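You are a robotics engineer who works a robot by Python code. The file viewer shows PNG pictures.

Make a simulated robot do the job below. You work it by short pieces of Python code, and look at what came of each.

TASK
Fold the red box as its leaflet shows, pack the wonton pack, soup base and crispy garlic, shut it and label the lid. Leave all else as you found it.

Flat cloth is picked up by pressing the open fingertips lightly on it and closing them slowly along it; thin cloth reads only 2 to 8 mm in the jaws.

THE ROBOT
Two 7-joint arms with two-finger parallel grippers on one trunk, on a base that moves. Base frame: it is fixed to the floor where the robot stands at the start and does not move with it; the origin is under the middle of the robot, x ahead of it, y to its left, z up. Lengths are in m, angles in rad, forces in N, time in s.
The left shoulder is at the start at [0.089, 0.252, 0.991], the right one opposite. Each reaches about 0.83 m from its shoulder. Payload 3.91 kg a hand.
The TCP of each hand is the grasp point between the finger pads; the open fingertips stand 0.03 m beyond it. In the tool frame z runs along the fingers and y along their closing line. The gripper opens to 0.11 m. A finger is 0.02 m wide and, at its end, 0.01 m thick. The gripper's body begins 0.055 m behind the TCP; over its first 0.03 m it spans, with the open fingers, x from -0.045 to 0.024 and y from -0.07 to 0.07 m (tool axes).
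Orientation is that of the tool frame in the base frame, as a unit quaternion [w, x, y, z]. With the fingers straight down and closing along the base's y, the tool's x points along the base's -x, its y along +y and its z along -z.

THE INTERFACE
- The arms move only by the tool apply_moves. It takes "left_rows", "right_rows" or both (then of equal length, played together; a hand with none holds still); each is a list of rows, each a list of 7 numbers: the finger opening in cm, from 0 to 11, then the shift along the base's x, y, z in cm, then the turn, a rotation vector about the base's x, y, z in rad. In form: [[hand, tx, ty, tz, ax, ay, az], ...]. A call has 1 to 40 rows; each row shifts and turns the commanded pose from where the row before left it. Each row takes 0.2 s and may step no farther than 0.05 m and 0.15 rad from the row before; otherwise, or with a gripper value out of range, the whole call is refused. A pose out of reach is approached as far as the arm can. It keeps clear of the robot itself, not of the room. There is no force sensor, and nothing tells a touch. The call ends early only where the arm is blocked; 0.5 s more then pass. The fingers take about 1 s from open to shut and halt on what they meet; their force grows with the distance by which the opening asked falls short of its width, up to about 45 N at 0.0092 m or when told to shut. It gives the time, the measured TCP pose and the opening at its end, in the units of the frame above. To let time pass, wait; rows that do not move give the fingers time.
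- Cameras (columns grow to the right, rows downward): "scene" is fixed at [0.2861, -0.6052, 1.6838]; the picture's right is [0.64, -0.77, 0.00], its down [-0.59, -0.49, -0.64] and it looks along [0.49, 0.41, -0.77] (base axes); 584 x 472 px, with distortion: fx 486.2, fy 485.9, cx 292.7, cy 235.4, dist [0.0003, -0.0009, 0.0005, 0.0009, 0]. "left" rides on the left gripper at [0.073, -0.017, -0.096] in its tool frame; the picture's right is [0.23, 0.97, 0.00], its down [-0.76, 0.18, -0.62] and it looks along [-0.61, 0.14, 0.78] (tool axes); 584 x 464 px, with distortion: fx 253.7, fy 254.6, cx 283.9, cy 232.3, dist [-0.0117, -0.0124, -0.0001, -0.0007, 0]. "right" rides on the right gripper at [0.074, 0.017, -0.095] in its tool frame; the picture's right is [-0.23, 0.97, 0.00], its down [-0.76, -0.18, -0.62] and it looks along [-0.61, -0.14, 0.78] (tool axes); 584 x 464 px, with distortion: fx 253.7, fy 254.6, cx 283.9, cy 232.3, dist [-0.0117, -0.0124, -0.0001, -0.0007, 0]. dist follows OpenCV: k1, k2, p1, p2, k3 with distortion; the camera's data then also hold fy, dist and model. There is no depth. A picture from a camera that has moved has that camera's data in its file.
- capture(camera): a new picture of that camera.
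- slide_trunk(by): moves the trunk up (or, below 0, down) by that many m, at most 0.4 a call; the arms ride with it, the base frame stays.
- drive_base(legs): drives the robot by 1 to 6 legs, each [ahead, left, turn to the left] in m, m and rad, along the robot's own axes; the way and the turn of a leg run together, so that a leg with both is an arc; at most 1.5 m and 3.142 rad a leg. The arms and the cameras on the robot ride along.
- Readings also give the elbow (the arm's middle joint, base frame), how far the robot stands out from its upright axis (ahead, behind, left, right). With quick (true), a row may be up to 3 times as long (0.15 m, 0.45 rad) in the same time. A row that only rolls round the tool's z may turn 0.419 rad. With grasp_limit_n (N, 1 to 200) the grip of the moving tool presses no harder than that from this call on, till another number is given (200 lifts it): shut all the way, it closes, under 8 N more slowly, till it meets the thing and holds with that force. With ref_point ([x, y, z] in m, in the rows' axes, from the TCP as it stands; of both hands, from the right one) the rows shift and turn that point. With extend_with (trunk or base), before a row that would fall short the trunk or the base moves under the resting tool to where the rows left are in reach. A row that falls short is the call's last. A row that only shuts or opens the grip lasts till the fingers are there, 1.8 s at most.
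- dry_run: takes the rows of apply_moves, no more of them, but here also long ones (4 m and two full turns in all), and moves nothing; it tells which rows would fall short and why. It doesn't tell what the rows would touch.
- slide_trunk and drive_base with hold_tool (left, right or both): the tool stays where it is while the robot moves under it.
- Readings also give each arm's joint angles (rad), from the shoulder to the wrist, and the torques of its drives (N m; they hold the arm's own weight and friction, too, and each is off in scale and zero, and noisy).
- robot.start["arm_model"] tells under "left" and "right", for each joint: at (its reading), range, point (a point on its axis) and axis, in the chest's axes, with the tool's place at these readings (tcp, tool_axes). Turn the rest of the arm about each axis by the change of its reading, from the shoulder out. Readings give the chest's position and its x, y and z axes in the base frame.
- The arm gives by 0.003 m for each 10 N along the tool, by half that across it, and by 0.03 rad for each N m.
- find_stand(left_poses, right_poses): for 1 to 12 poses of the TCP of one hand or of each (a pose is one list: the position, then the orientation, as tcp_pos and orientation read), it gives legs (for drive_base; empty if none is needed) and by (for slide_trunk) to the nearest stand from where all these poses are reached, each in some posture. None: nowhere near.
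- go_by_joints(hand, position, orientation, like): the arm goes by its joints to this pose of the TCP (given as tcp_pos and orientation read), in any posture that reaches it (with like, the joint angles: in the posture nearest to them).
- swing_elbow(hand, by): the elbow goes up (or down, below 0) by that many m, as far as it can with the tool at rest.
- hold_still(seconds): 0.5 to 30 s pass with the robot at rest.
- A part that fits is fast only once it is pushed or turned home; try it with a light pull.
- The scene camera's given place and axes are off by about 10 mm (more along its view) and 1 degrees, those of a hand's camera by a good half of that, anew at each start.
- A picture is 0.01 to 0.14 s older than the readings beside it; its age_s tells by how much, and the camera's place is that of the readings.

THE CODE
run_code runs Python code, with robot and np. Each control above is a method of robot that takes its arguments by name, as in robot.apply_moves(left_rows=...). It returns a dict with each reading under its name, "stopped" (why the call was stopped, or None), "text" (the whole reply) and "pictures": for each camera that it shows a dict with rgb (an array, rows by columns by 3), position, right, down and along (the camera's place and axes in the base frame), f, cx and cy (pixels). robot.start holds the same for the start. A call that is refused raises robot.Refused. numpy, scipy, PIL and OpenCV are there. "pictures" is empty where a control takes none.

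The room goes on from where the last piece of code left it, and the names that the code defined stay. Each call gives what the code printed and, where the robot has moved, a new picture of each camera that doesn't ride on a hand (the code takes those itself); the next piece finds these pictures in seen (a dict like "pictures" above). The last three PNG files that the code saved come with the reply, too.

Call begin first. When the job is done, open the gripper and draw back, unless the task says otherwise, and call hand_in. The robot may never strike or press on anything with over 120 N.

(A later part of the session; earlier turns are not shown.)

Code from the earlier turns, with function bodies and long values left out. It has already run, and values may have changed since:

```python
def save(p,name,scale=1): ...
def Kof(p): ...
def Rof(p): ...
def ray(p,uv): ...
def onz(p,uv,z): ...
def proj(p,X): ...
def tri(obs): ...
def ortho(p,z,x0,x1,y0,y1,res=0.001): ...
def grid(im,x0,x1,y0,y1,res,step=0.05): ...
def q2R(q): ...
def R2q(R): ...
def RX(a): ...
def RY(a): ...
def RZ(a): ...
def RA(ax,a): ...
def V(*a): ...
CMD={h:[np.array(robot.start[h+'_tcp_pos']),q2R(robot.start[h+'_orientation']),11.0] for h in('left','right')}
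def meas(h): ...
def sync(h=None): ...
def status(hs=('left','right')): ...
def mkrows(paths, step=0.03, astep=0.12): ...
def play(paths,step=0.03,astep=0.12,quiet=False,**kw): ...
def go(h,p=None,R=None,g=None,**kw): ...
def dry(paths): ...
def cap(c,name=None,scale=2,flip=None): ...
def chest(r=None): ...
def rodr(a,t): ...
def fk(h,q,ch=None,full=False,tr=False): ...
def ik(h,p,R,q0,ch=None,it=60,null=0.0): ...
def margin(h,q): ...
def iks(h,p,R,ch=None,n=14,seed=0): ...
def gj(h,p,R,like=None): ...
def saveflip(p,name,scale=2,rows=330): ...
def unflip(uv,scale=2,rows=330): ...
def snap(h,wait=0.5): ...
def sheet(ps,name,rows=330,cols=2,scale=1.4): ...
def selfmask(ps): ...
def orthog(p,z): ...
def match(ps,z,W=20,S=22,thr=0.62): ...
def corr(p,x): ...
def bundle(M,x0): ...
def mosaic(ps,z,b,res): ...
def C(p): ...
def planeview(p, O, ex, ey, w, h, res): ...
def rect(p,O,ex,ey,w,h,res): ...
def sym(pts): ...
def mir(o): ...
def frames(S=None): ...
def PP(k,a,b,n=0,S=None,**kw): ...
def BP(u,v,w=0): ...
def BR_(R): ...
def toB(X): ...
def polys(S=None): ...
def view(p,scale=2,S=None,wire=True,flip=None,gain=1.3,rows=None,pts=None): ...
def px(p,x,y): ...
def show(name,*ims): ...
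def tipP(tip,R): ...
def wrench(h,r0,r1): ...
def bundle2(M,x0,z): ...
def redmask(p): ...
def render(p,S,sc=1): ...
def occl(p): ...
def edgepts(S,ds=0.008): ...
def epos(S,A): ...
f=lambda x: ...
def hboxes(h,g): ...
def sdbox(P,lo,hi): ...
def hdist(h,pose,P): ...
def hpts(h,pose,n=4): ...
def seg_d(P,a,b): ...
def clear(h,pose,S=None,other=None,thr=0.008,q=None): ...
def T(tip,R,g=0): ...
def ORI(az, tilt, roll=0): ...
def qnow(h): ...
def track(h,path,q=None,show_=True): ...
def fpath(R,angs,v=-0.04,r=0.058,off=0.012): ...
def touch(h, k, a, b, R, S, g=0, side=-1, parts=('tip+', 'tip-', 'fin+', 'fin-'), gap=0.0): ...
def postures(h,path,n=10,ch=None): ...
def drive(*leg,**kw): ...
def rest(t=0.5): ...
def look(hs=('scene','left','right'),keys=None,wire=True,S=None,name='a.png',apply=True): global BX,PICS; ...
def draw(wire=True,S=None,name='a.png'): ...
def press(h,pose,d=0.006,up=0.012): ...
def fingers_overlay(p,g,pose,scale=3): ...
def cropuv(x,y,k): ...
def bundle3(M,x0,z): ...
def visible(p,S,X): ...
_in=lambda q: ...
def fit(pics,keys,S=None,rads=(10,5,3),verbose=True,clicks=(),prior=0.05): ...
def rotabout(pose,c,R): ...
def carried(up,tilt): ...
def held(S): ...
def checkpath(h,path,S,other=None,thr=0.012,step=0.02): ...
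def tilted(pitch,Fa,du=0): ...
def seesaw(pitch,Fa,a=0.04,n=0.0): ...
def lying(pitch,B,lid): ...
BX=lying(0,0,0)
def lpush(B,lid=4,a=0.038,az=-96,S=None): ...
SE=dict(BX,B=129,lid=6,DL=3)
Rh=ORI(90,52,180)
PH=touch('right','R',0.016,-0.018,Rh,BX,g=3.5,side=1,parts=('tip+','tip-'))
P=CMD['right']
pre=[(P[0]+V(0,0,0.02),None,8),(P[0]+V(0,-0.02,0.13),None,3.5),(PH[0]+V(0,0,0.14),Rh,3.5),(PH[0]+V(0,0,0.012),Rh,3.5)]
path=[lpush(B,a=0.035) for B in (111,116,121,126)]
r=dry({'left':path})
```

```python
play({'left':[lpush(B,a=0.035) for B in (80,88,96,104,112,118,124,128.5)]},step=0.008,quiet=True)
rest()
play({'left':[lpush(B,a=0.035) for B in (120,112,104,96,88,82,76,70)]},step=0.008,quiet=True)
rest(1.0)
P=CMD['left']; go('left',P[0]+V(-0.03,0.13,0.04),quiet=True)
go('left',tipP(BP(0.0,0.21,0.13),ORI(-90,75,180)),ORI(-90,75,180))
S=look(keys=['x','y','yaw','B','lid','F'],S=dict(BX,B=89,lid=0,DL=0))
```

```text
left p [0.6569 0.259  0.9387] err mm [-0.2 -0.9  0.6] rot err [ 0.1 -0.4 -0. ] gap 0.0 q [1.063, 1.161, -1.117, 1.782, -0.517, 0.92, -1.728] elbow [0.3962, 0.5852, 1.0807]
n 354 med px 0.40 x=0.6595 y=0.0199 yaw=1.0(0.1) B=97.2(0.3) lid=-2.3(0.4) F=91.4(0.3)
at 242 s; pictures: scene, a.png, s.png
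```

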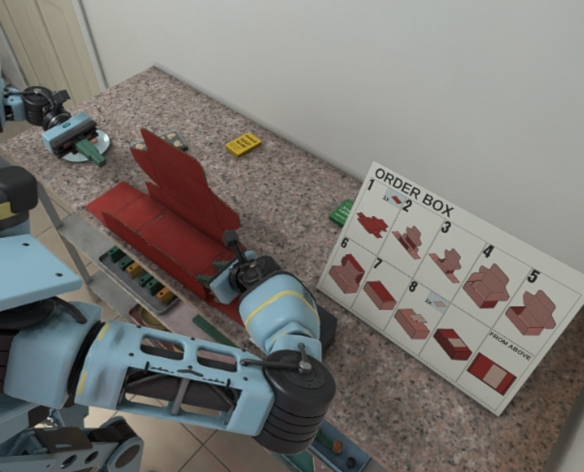

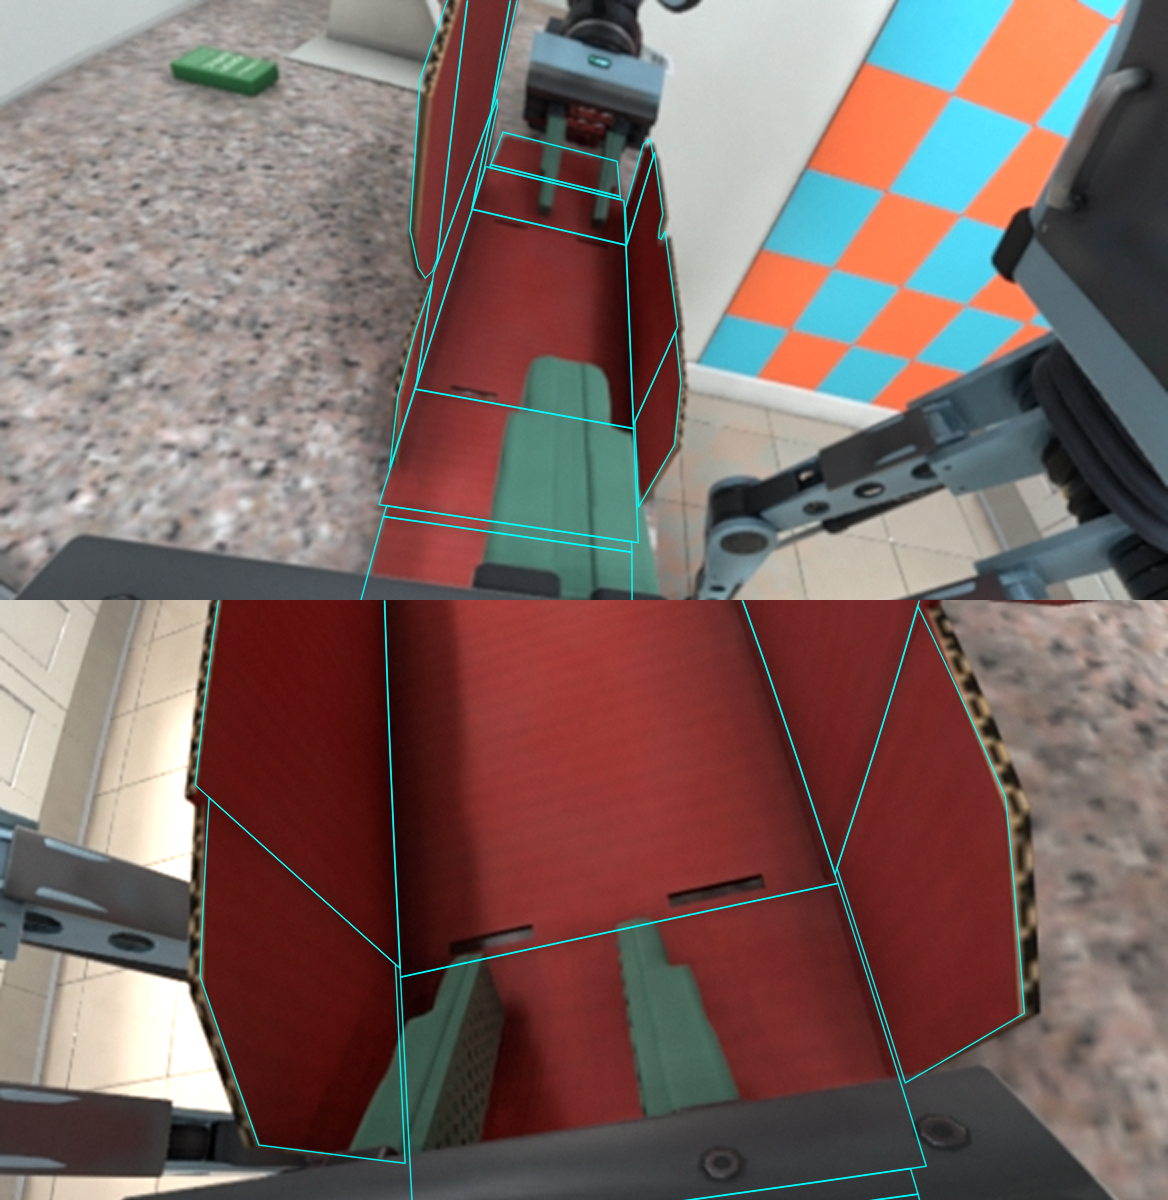

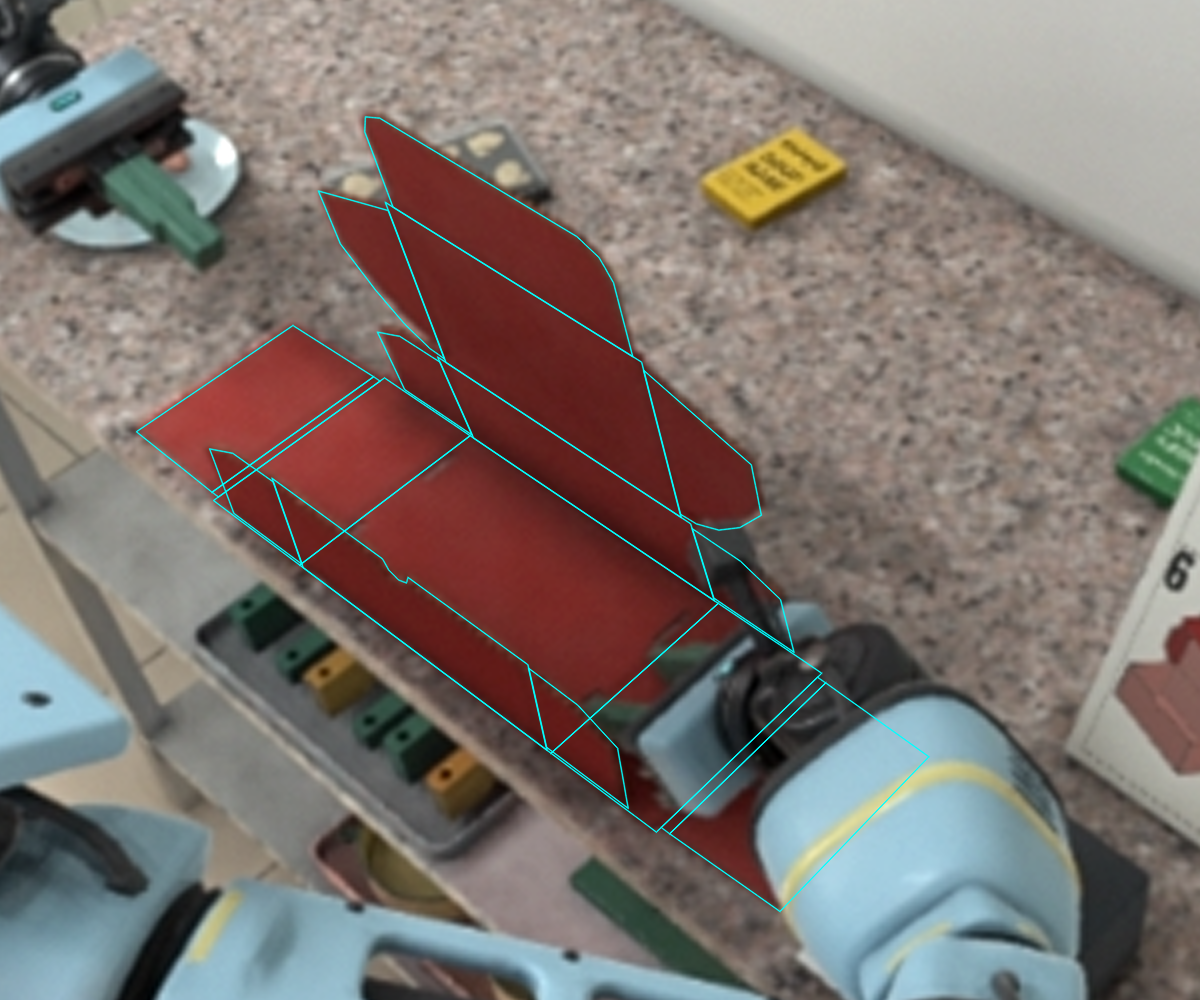

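```python
BX.update(B=96.2,lid=-1)
Rn=ORI(-65,75,180)
def nud(B): return touch('left','lid',0.03,0.07,Rn,dict(BX,B=B,lid=-1.5),side=1,parts=('tip+','tip-'))
path=[nud(110),nud(100),nud(94),nud(88),nud(83),nud(80)]
checkpath('left',path[:2],BX,CMD['right']); print(clear('left',path[-1],dict(BX,B=80,lid=-1.5)))
r=dry({'left':path})
if 'every row' in r['text']:
    play({'left':path[:2]},quiet=True); play({'left':path[2:]},step=0.005,quiet=True); rest()
    play({'left':path[:-1][::-1]},step=0.004,quiet=True)
    S=look(keys=['x','y','yaw','B','lid','F'],S=dict(BX,B=89))
```

```text
left 10 steps; nearest: {'body/DL': (-1.1, 9), 'tip-/lid': (6.7, 9)}
{'tip-/lid': -0.0, 'tip-/DL': 6.8, 'body/DL': 1.2}
every row is in reach
n 316 med px 0.35 x=0.6595 y=0.0222 yaw=0.7(0.1) B=82.2(0.3) lid=-1.8(0.5) F=91.7(0.3)
at 252 s; pictures: scene, a.png, s.png
```

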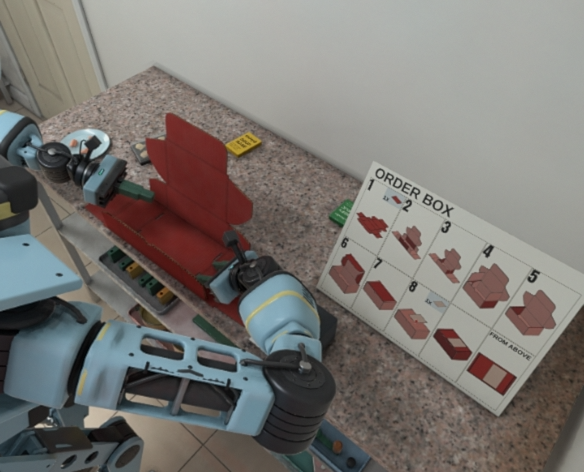

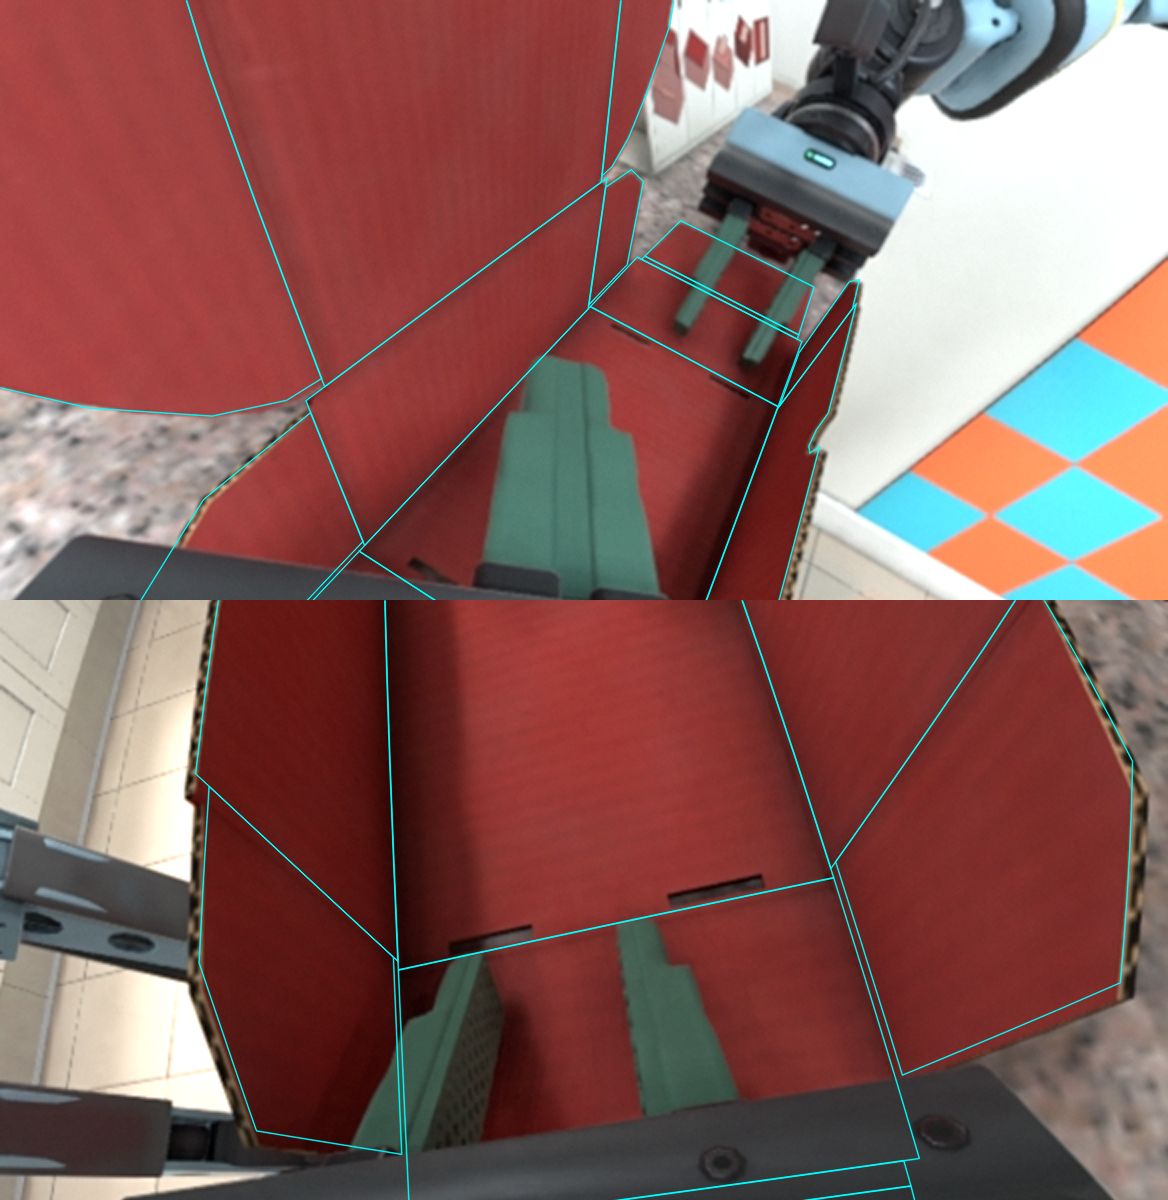

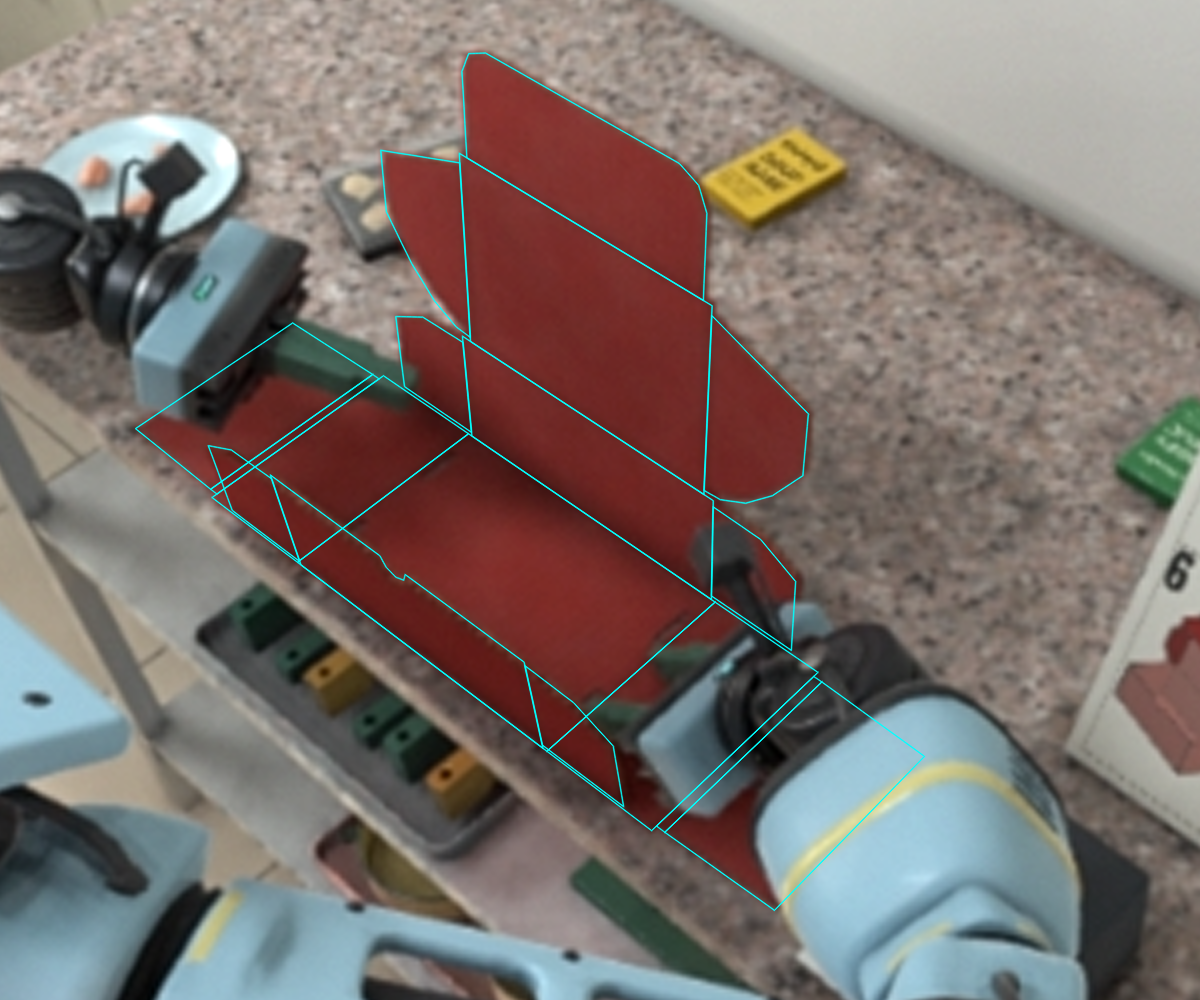

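```python
def tabpath(k,angs,azs,tilt=55,S=None,a=0.047,hgt=0.024):
    h='left' if k[1]=='L' else 'right'; b=hgt if k in('FL','BR') else -hgt
    return [touch(h,k,a,b,ORI(az,tilt,180),dict(S or BX,**{k:an})) for an,az in zip(angs,azs)]
SB=dict(BX,B=90)
angs=[-22,-10,0,15,30,45,60,75,90,100,110,118,125]; azs=np.interp(angs,[0,60,125],[-97,-88,-65])
pBL=tabpath('BL',angs,azs,S=SB)
for an,P in zip(angs,pBL): print(an,np.round(toB(P[0]+0.03*P[1][:,2]),3),clear('left',P,dict(SB if an>0 else BX,BL=max(an,0)),CMD['right'],0.006))
pre=[(CMD['left'][0]+V(0,0.1,0.0),None,0),(pBL[0][0]+V(0,0.05,0.03),pBL[0][1],0),pBL[0]]
checkpath('left',pre,BX,CMD['right']); dry({'left':pre+pBL})
```

```text
-22 [0.102 0.136 0.025] {}
-10 [0.086 0.144 0.025] {'tip+/BL': 3.5, 'fin+/BL': 2.2}
0 [0.077 0.147 0.025] {'tip+/BL': -4.0, 'tip-/BL': 5.2, 'fin+/BL': 3.8}
15 [0.065 0.149 0.025] {'tip+/BL': -0.1}
30 [0.052 0.146 0.025] {'tip+/BL': -0.1}
45 [0.041 0.142 0.025] {'tip+/BL': -0.1}
60 [0.03  0.132 0.025] {'tip+/BL': -0.0, 'tip-/BL': 3.8}
75 [0.023 0.121 0.025] {'tip+/BL': -0.0, 'tip-/BL': 3.1}
90 [0.019 0.109 0.025] {'tip+/BL': -0.0, 'tip-/BL': 2.0}
100 [0.018 0.099 0.025] {'body/FL': 3.2, 'tip+/BL': -0.0, 'tip-/BL': 0.9}
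110 [0.019 0.09  0.025] {'body/FL': -2.4, 'tip+/BL': -0.0, 'tip-/BL': -0.1}
118 [0.021 0.084 0.025] {'body/FL': -5.2, 'tip+/BL': 0.8, 'tip-/BL': -0.0}
125 [0.022 0.08  0.025] {'body/FL': -7.0, 'tip+/BL': 1.6, 'tip-/BL': -0.0}
left 14 steps; nearest: {}
every row is in reach
at 252 s; pictures: scene
```

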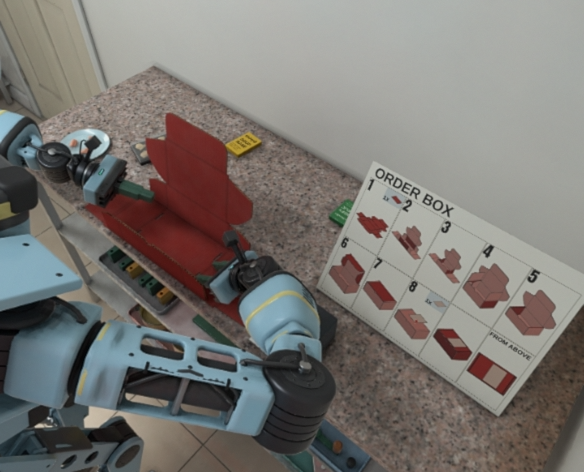

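```python
azs=np.interp(angs,[0,60,125],[-97,-90,-80]); pBL=tabpath('BL',angs,azs,S=SB)
bad=False
for an,P in list(zip(angs,pBL))[6:]:
    c={k:v for k,v in clear('left',P,dict(SB,BL=an,B=92),CMD['right'],0.008).items() if not k.startswith('tip')}; print(an,c); bad|=any(v<1 for v in c.values())
if not bad:
    play({'left':pre},quiet=True); play({'left':pBL[1:9]},step=0.006,astep=0.06)
    S=look(keys=['x','y','yaw','B','lid','BL'],S=dict(BX,B=91,BL=90))
```

```text
60 {}
75 {'cam/DL': 2.8}
90 {'cam/DL': 6.9}
100 {}
110 {}
118 {}
125 {}
left p [0.6745 0.1531 0.8428] err mm [ 0.  -1.2  0.1] rot err [ 0.1 -0.1 -0.1] gap 0.0 q [1.227, 0.887, -1.395, 1.798, -1.246, 0.593, -1.08] elbow [0.4685, 0.5292, 1.0425]
n 273 med px 0.39 x=0.6552 y=0.0187 yaw=2.6(0.1) B=93.0(0.3) lid=-0.4(0.5) BL=87.3(0.5)
at 260 s; pictures: scene, a.png, s.png
```

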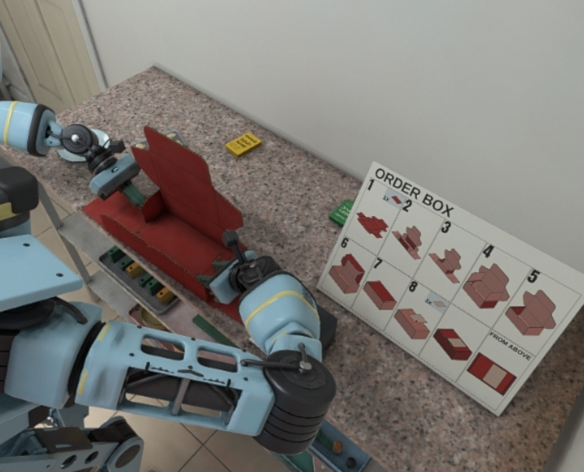

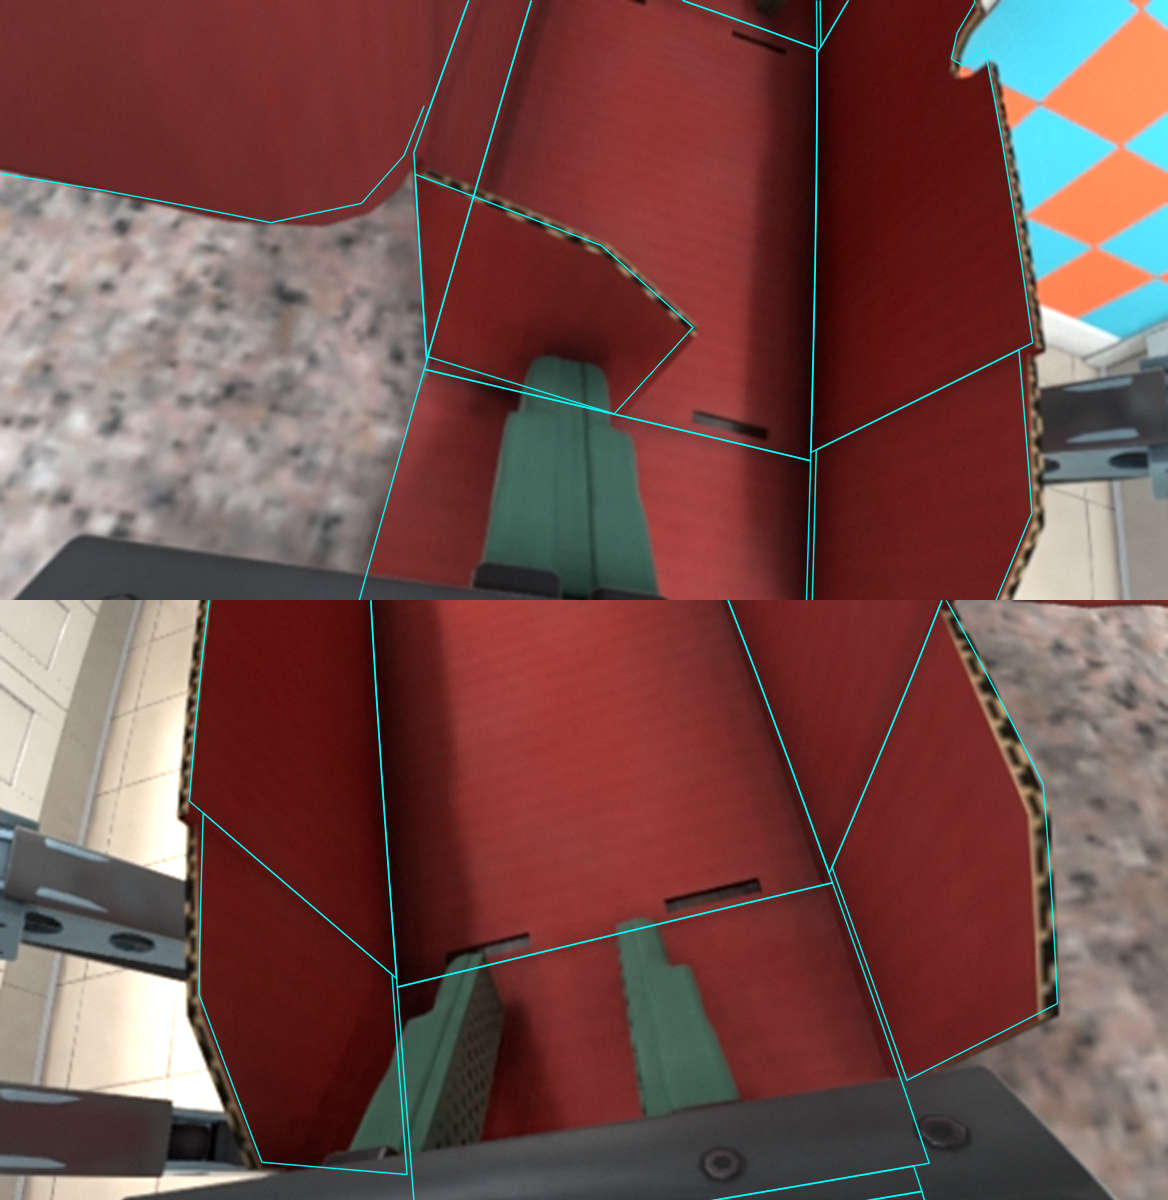

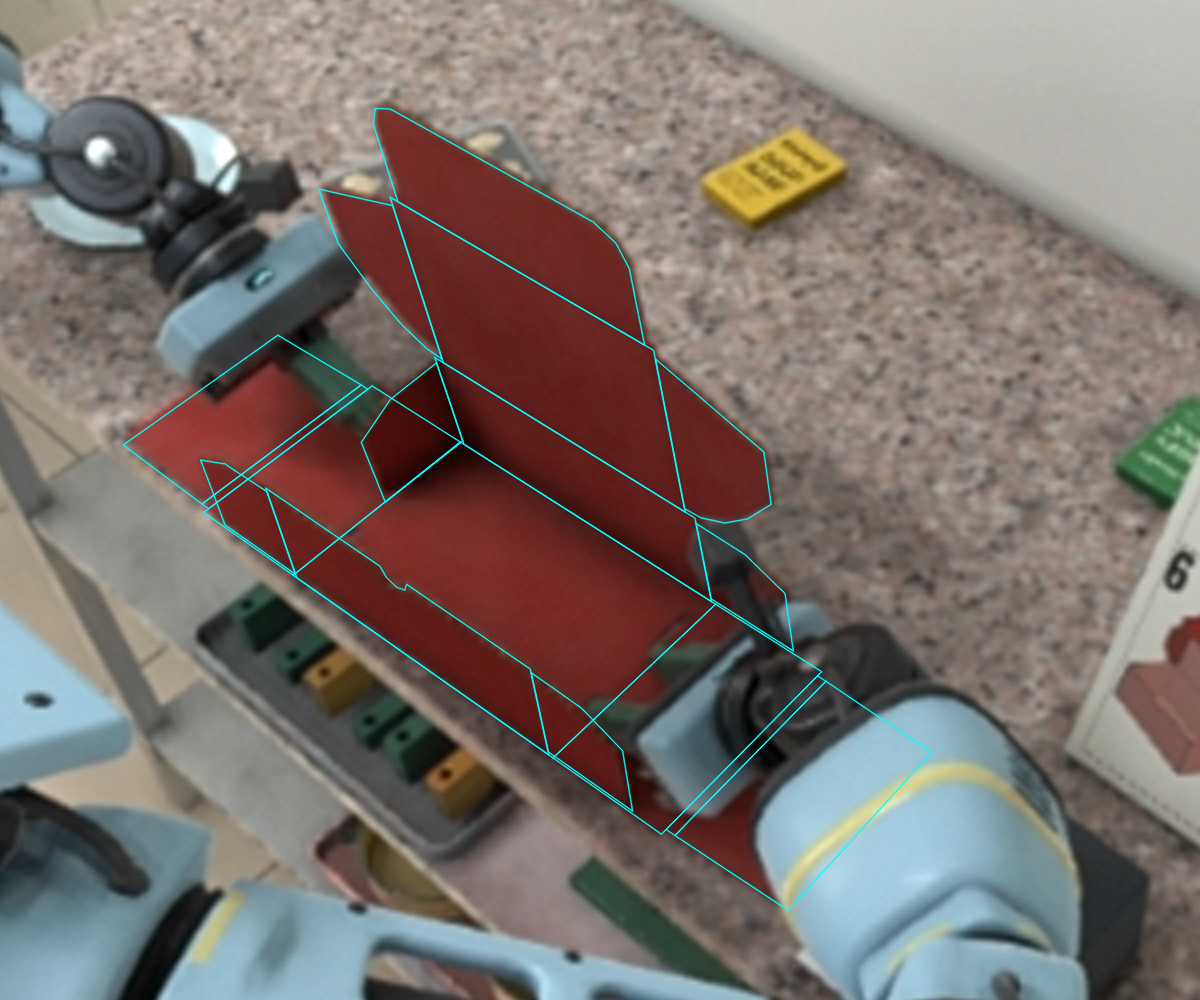

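```python
an2=[95,103,110,117,124]; p2=tabpath('BL',an2,np.interp(an2,[0,60,125],[-97,-90,-80]),S=dict(BX,B=92))
play({'left':p2},step=0.005,astep=0.06,quiet=True)
S=look(keys=['x','y','yaw','B','BL'],S=dict(BX,BL=123),name='b.png')
an3=[115,105,95,85,75,65]; p3=tabpath('BL',an3,[-82,-84,-86,-87,-87,-87],S=BX)
play({'left':p3},step=0.005,astep=0.06,quiet=True)
S=look(keys=['x','y','yaw','B','BL'],S=dict(BX,BL=90))
```

```text
n 282 med px 0.34 x=0.6558 y=0.0186 yaw=2.1(0.1) B=93.1(0.1) BL=122.0(0.6)
n 274 med px 0.34 x=0.6557 y=0.0202 yaw=2.3(0.1) B=90.9(0.1) BL=82.3(0.9)
at 266 s; pictures: scene, b.png, a.png, s.png
```

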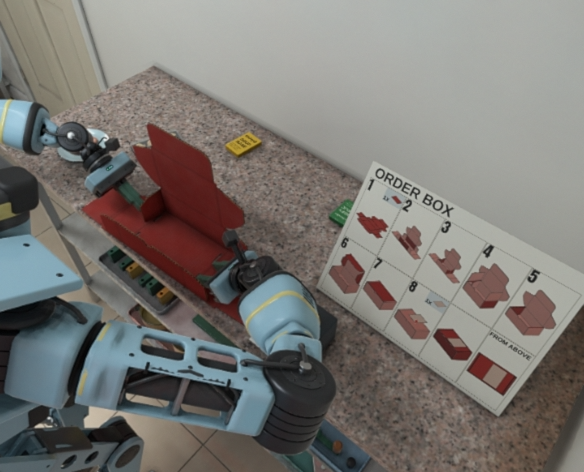

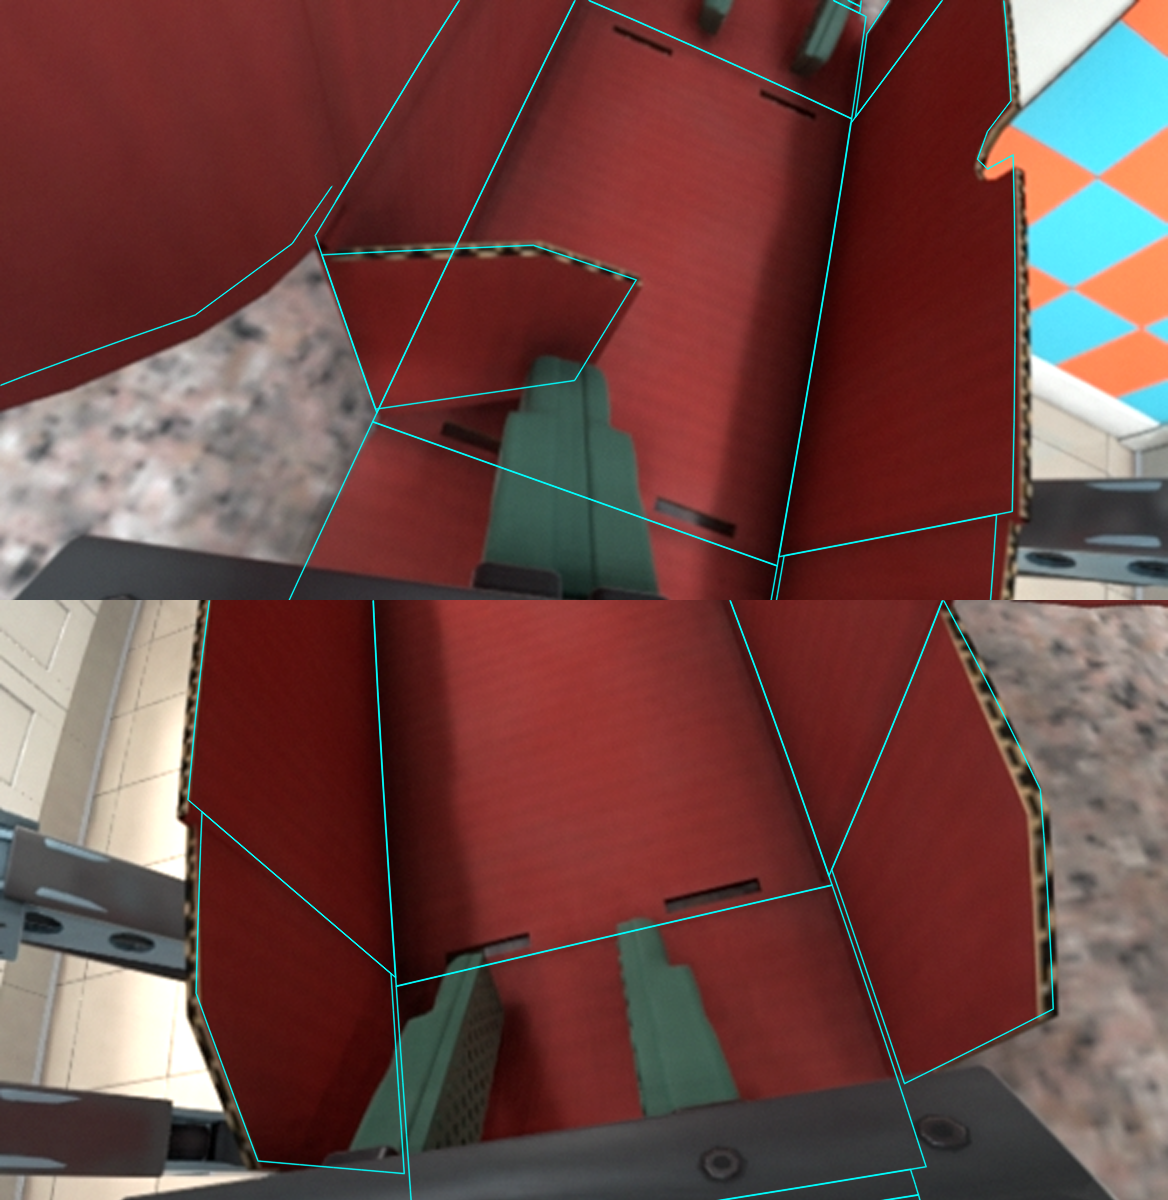

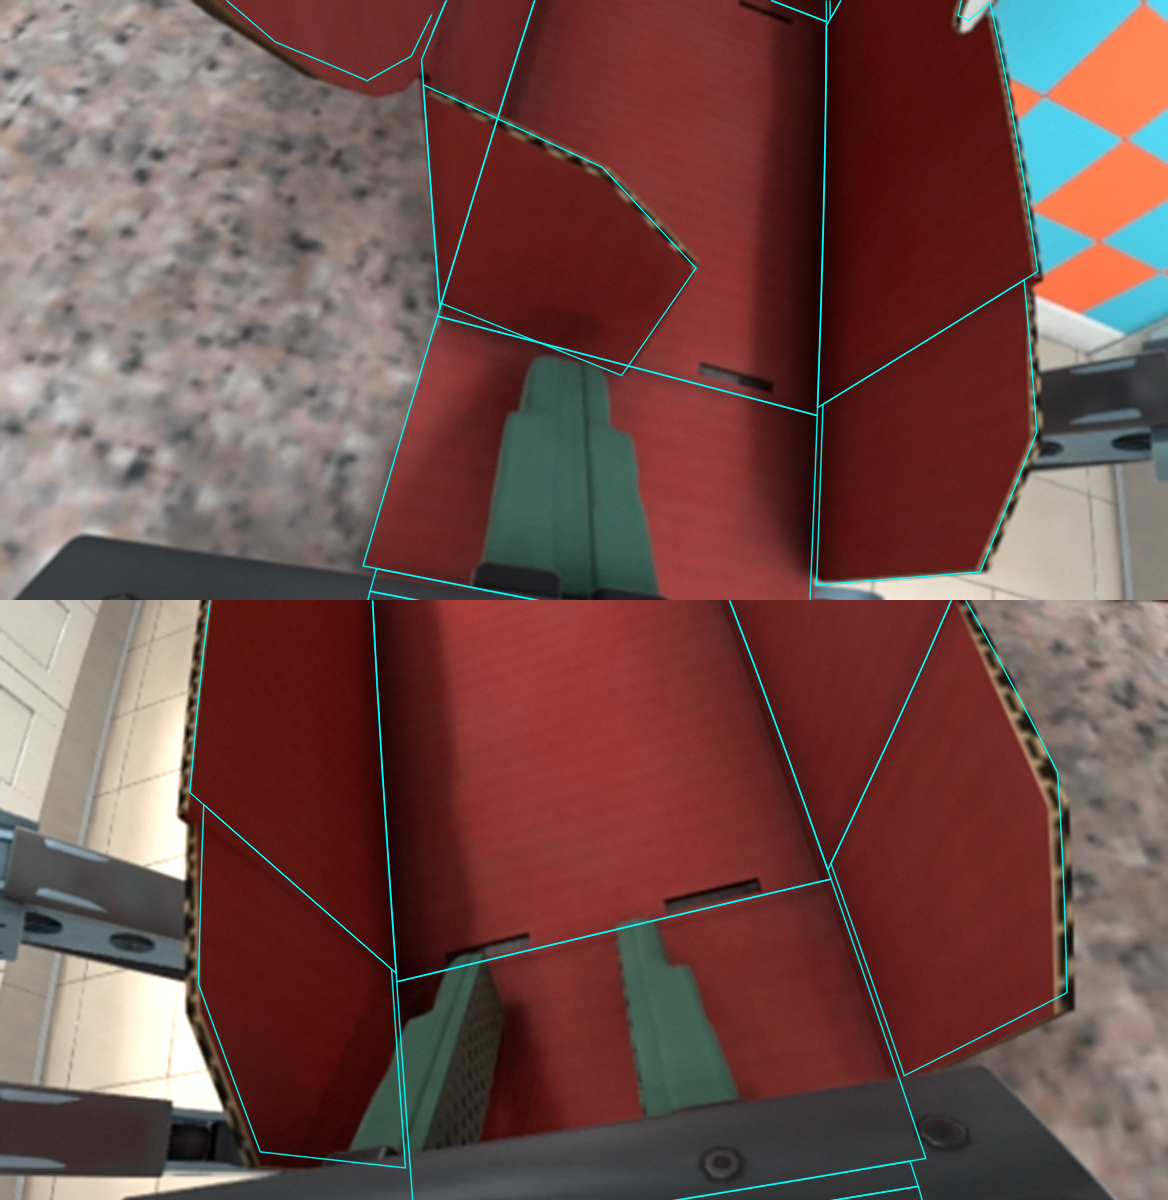

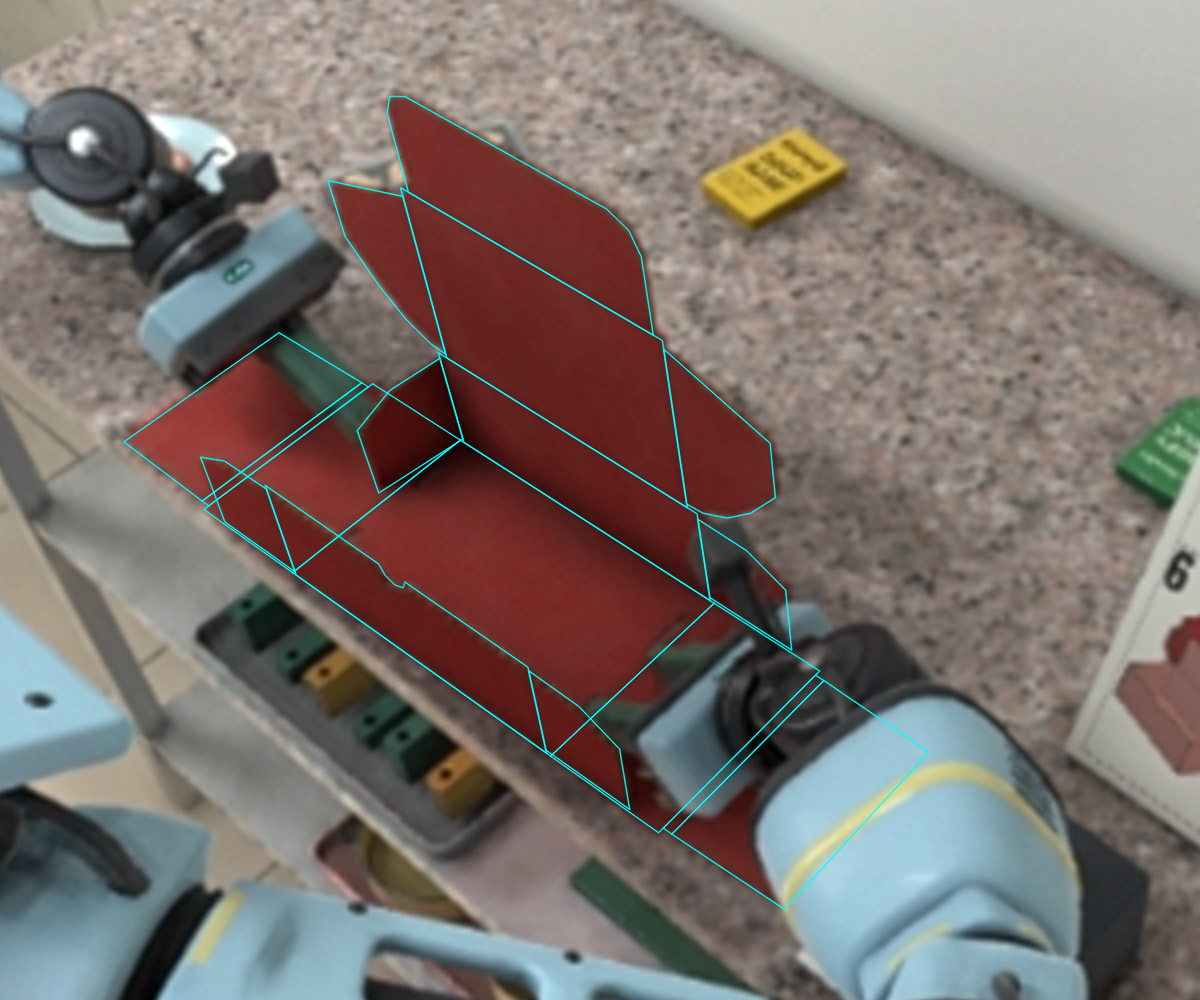

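```python
BX['y']=0.0195
an2=[80,95,105,115,122,128,134]; p2=tabpath('BL',an2,[-87,-85,-83,-81,-80,-80,-80],S=dict(BX,B=92),a=0.045)
print(clear('left',p2[-1],dict(BX,BL=134,B=93),CMD['right'],0.006))
play({'left':p2},step=0.005,astep=0.06,quiet=True); rest()
play({'left':p2[:-1][::-1]+tabpath('BL',[68],[-87],a=0.045)},step=0.005,astep=0.06,quiet=True)
S=look(keys=['x','y','yaw','B','BL'],S=dict(BX,BL=92))
angs=[-25,-10,0,15,30,45,60,75,90,100,110,120,127,134]; azs=np.interp(angs,[0,60,125],[-80,-88,-97])
pFL=tabpath('FL',angs,azs,a=0.045)
for an,P in zip(angs,pFL): print(an,np.round(toB(P[0]+0.03*P[1][:,2]),3),clear('left',P,dict(BX,FL=max(an,0)),CMD['right'],0.006))
pre=[(CMD['left'][0]+V(0,0.065,0.02),None,0),(pFL[0][0]+V(0,0.05,0.02),pFL[0][1],0),pFL[0]]
checkpath('left',pre,BX,CMD['right']); dry({'left':pre+pFL})
```

```text
{'tip+/BL': 4.9, 'tip-/BL': -0.5, 'cam/DL': -0.3}
n 287 med px 0.31 x=0.6557 y=0.0195 yaw=2.3(0.1) B=88.3(0.1) BL=91.6(0.8)
-25 [-0.102  0.132  0.026] {}
-10 [-0.084  0.142  0.026] {}
0 [-0.076  0.145  0.026] {'tip-/FL': -0.1, 'fin-/FL': 3.5}
15 [-0.065  0.147  0.025] {'tip-/FL': -0.1}
30 [-0.053  0.145  0.025] {'tip-/FL': -0.0}
45 [-0.041  0.14   0.024] {'tip+/FL': 5.7, 'tip-/FL': -0.0}
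60 [-0.031  0.132  0.024] {'tip+/FL': 4.7, 'tip-/FL': -0.0}
75 [-0.024  0.12   0.024] {'tip+/FL': 2.2, 'tip-/FL': -0.0}
90 [-0.02   0.107  0.024] {'tip+/FL': 0.4, 'tip-/FL': -0.1}
100 [-0.019  0.099  0.024] {'tip+/FL': -0.0, 'tip-/FL': 0.6}
110 [-0.02   0.092  0.024] {'tip+/FL': -0.0, 'tip-/FL': 1.6}
120 [-0.021  0.085  0.024] {'tip+/FL': -0.1, 'tip-/FL': 3.1}
127 [-0.023  0.081  0.024] {'tip+/FL': -0.0, 'tip-/FL': 4.4}
134 [-0.025  0.077  0.024] {'tip+/FL': -0.1, 'tip-/FL': 5.6}
left 14 steps; nearest: {}
every row is in reach
at 273 s; pictures: scene, a.png, s.png
```

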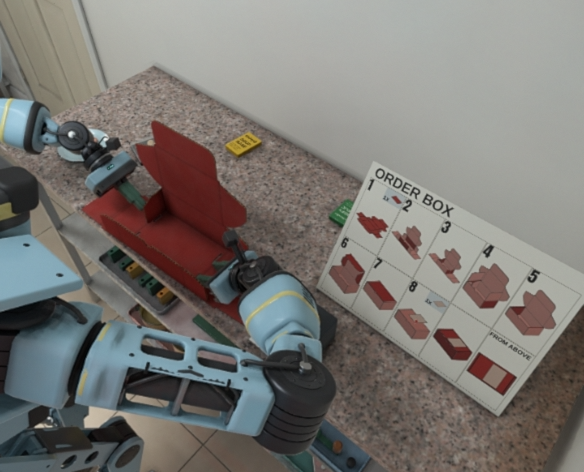

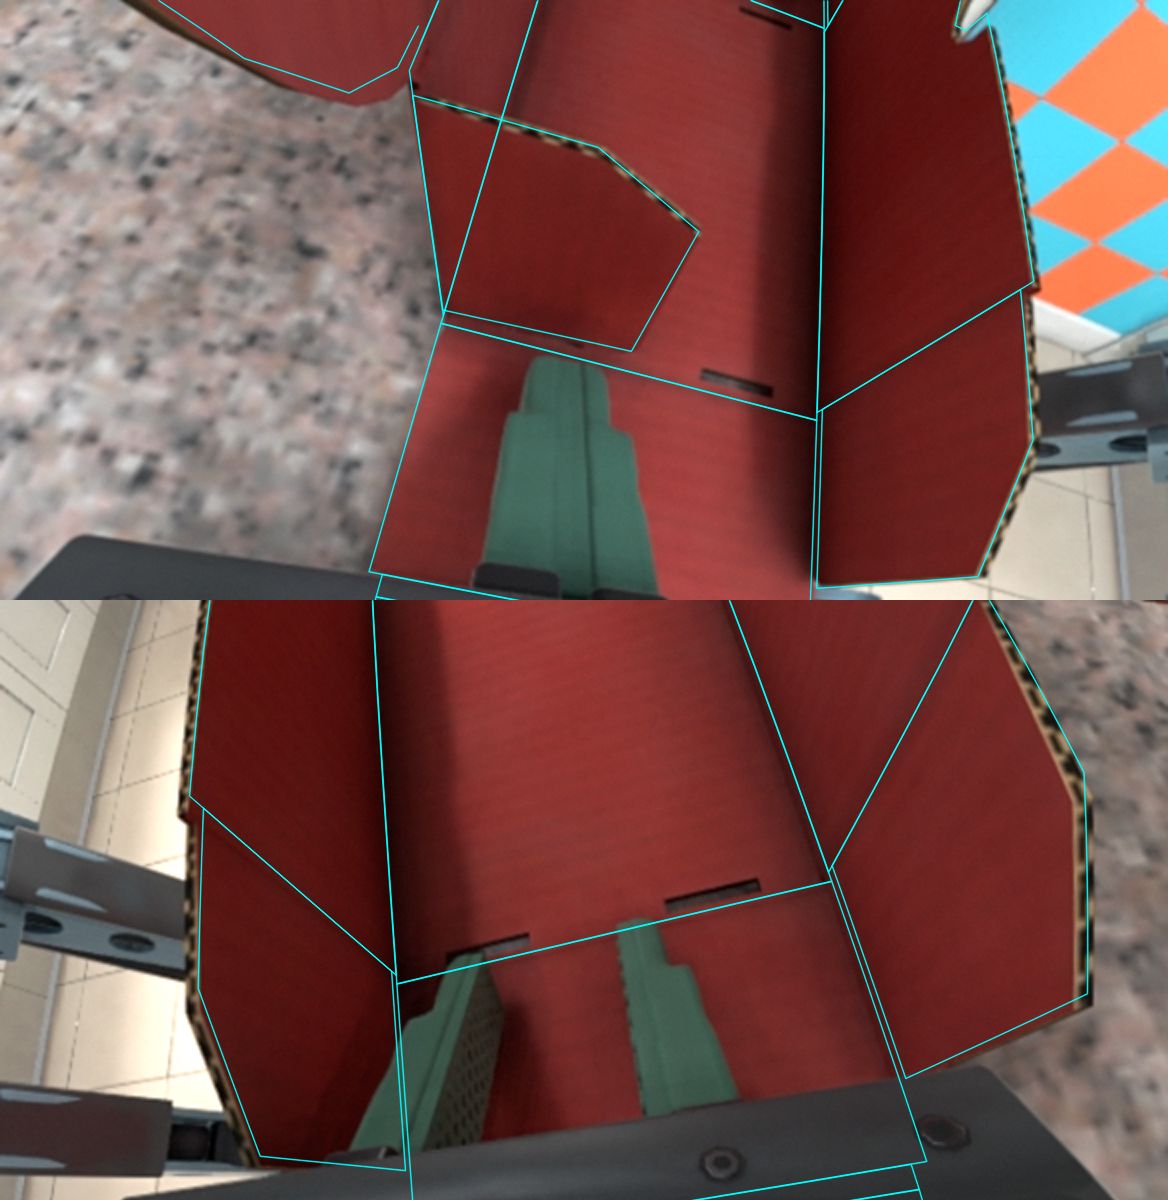

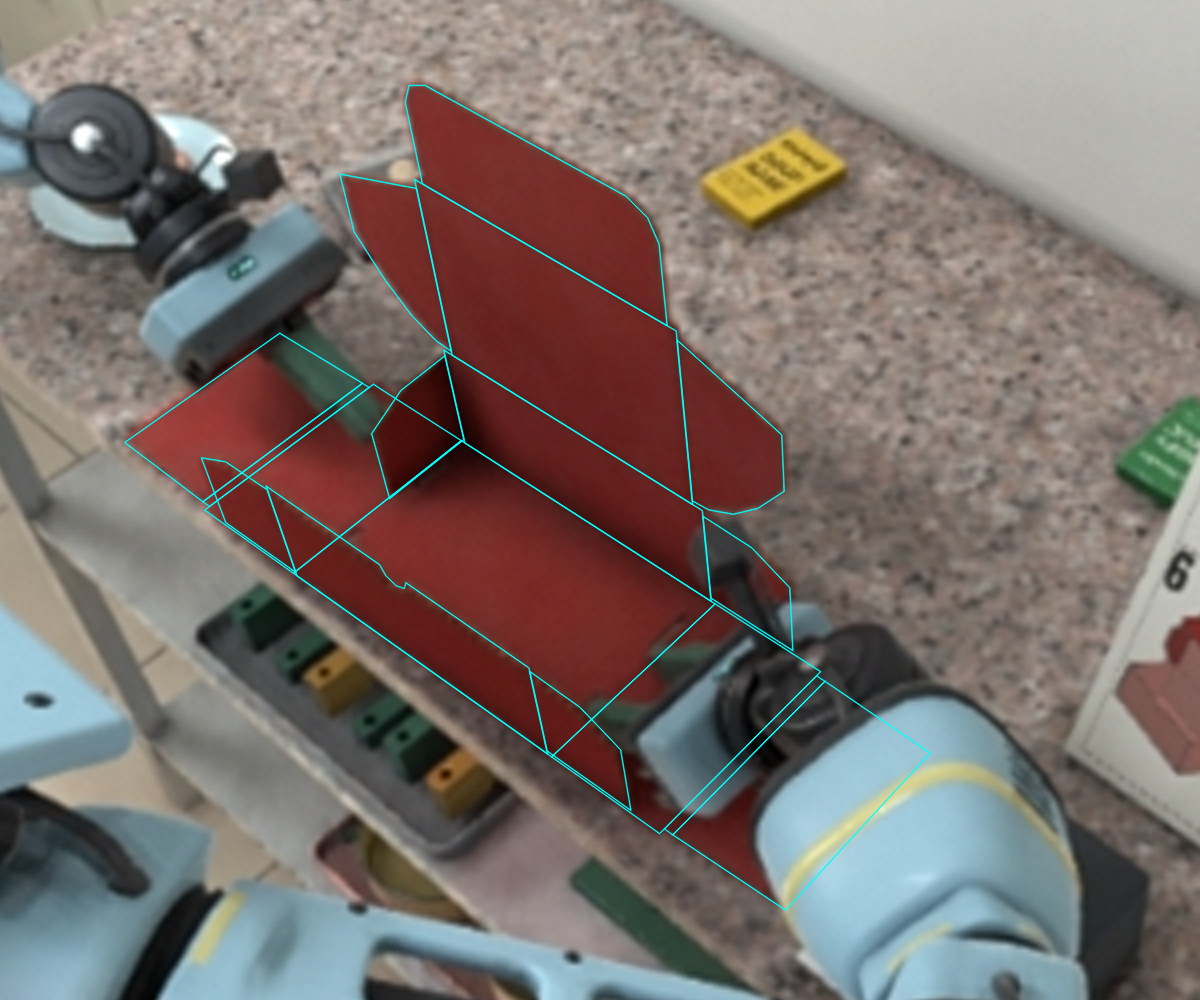

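```python
play({'left':pre},quiet=True); play({'left':pFL[1:9]},step=0.006,astep=0.06,quiet=True)
S=look(keys=['x','y','yaw','B','F','FL'],S=dict(BX,FL=88),name='b.png')
an2=[95,103,111,119,126,133]; p2=tabpath('FL',an2,[-92,-93,-94,-95,-96,-97],a=0.045)
play({'left':p2},step=0.005,astep=0.06,quiet=True); rest()
play({'left':p2[:-1][::-1]+tabpath('FL',[82,68],[-91,-90],a=0.045)},step=0.005,astep=0.06,quiet=True)
S=look(keys=['x','y','yaw','B','F','FL','BL'],S=dict(BX,FL=92))
```

```text
n 267 med px 0.23 x=0.6622 y=0.0147 yaw=-0.7(0.1) B=88.4(0.1) F=93.5(0.3) FL=82.7(0.7)
n 312 med px 0.37 x=0.6616 y=0.0154 yaw=-0.5(0.1) B=88.2(0.1) F=89.8(0.2) FL=89.6(0.6) BL=92.2(0.6)
at 288 s; pictures: scene, b.png, a.png, s.png
```

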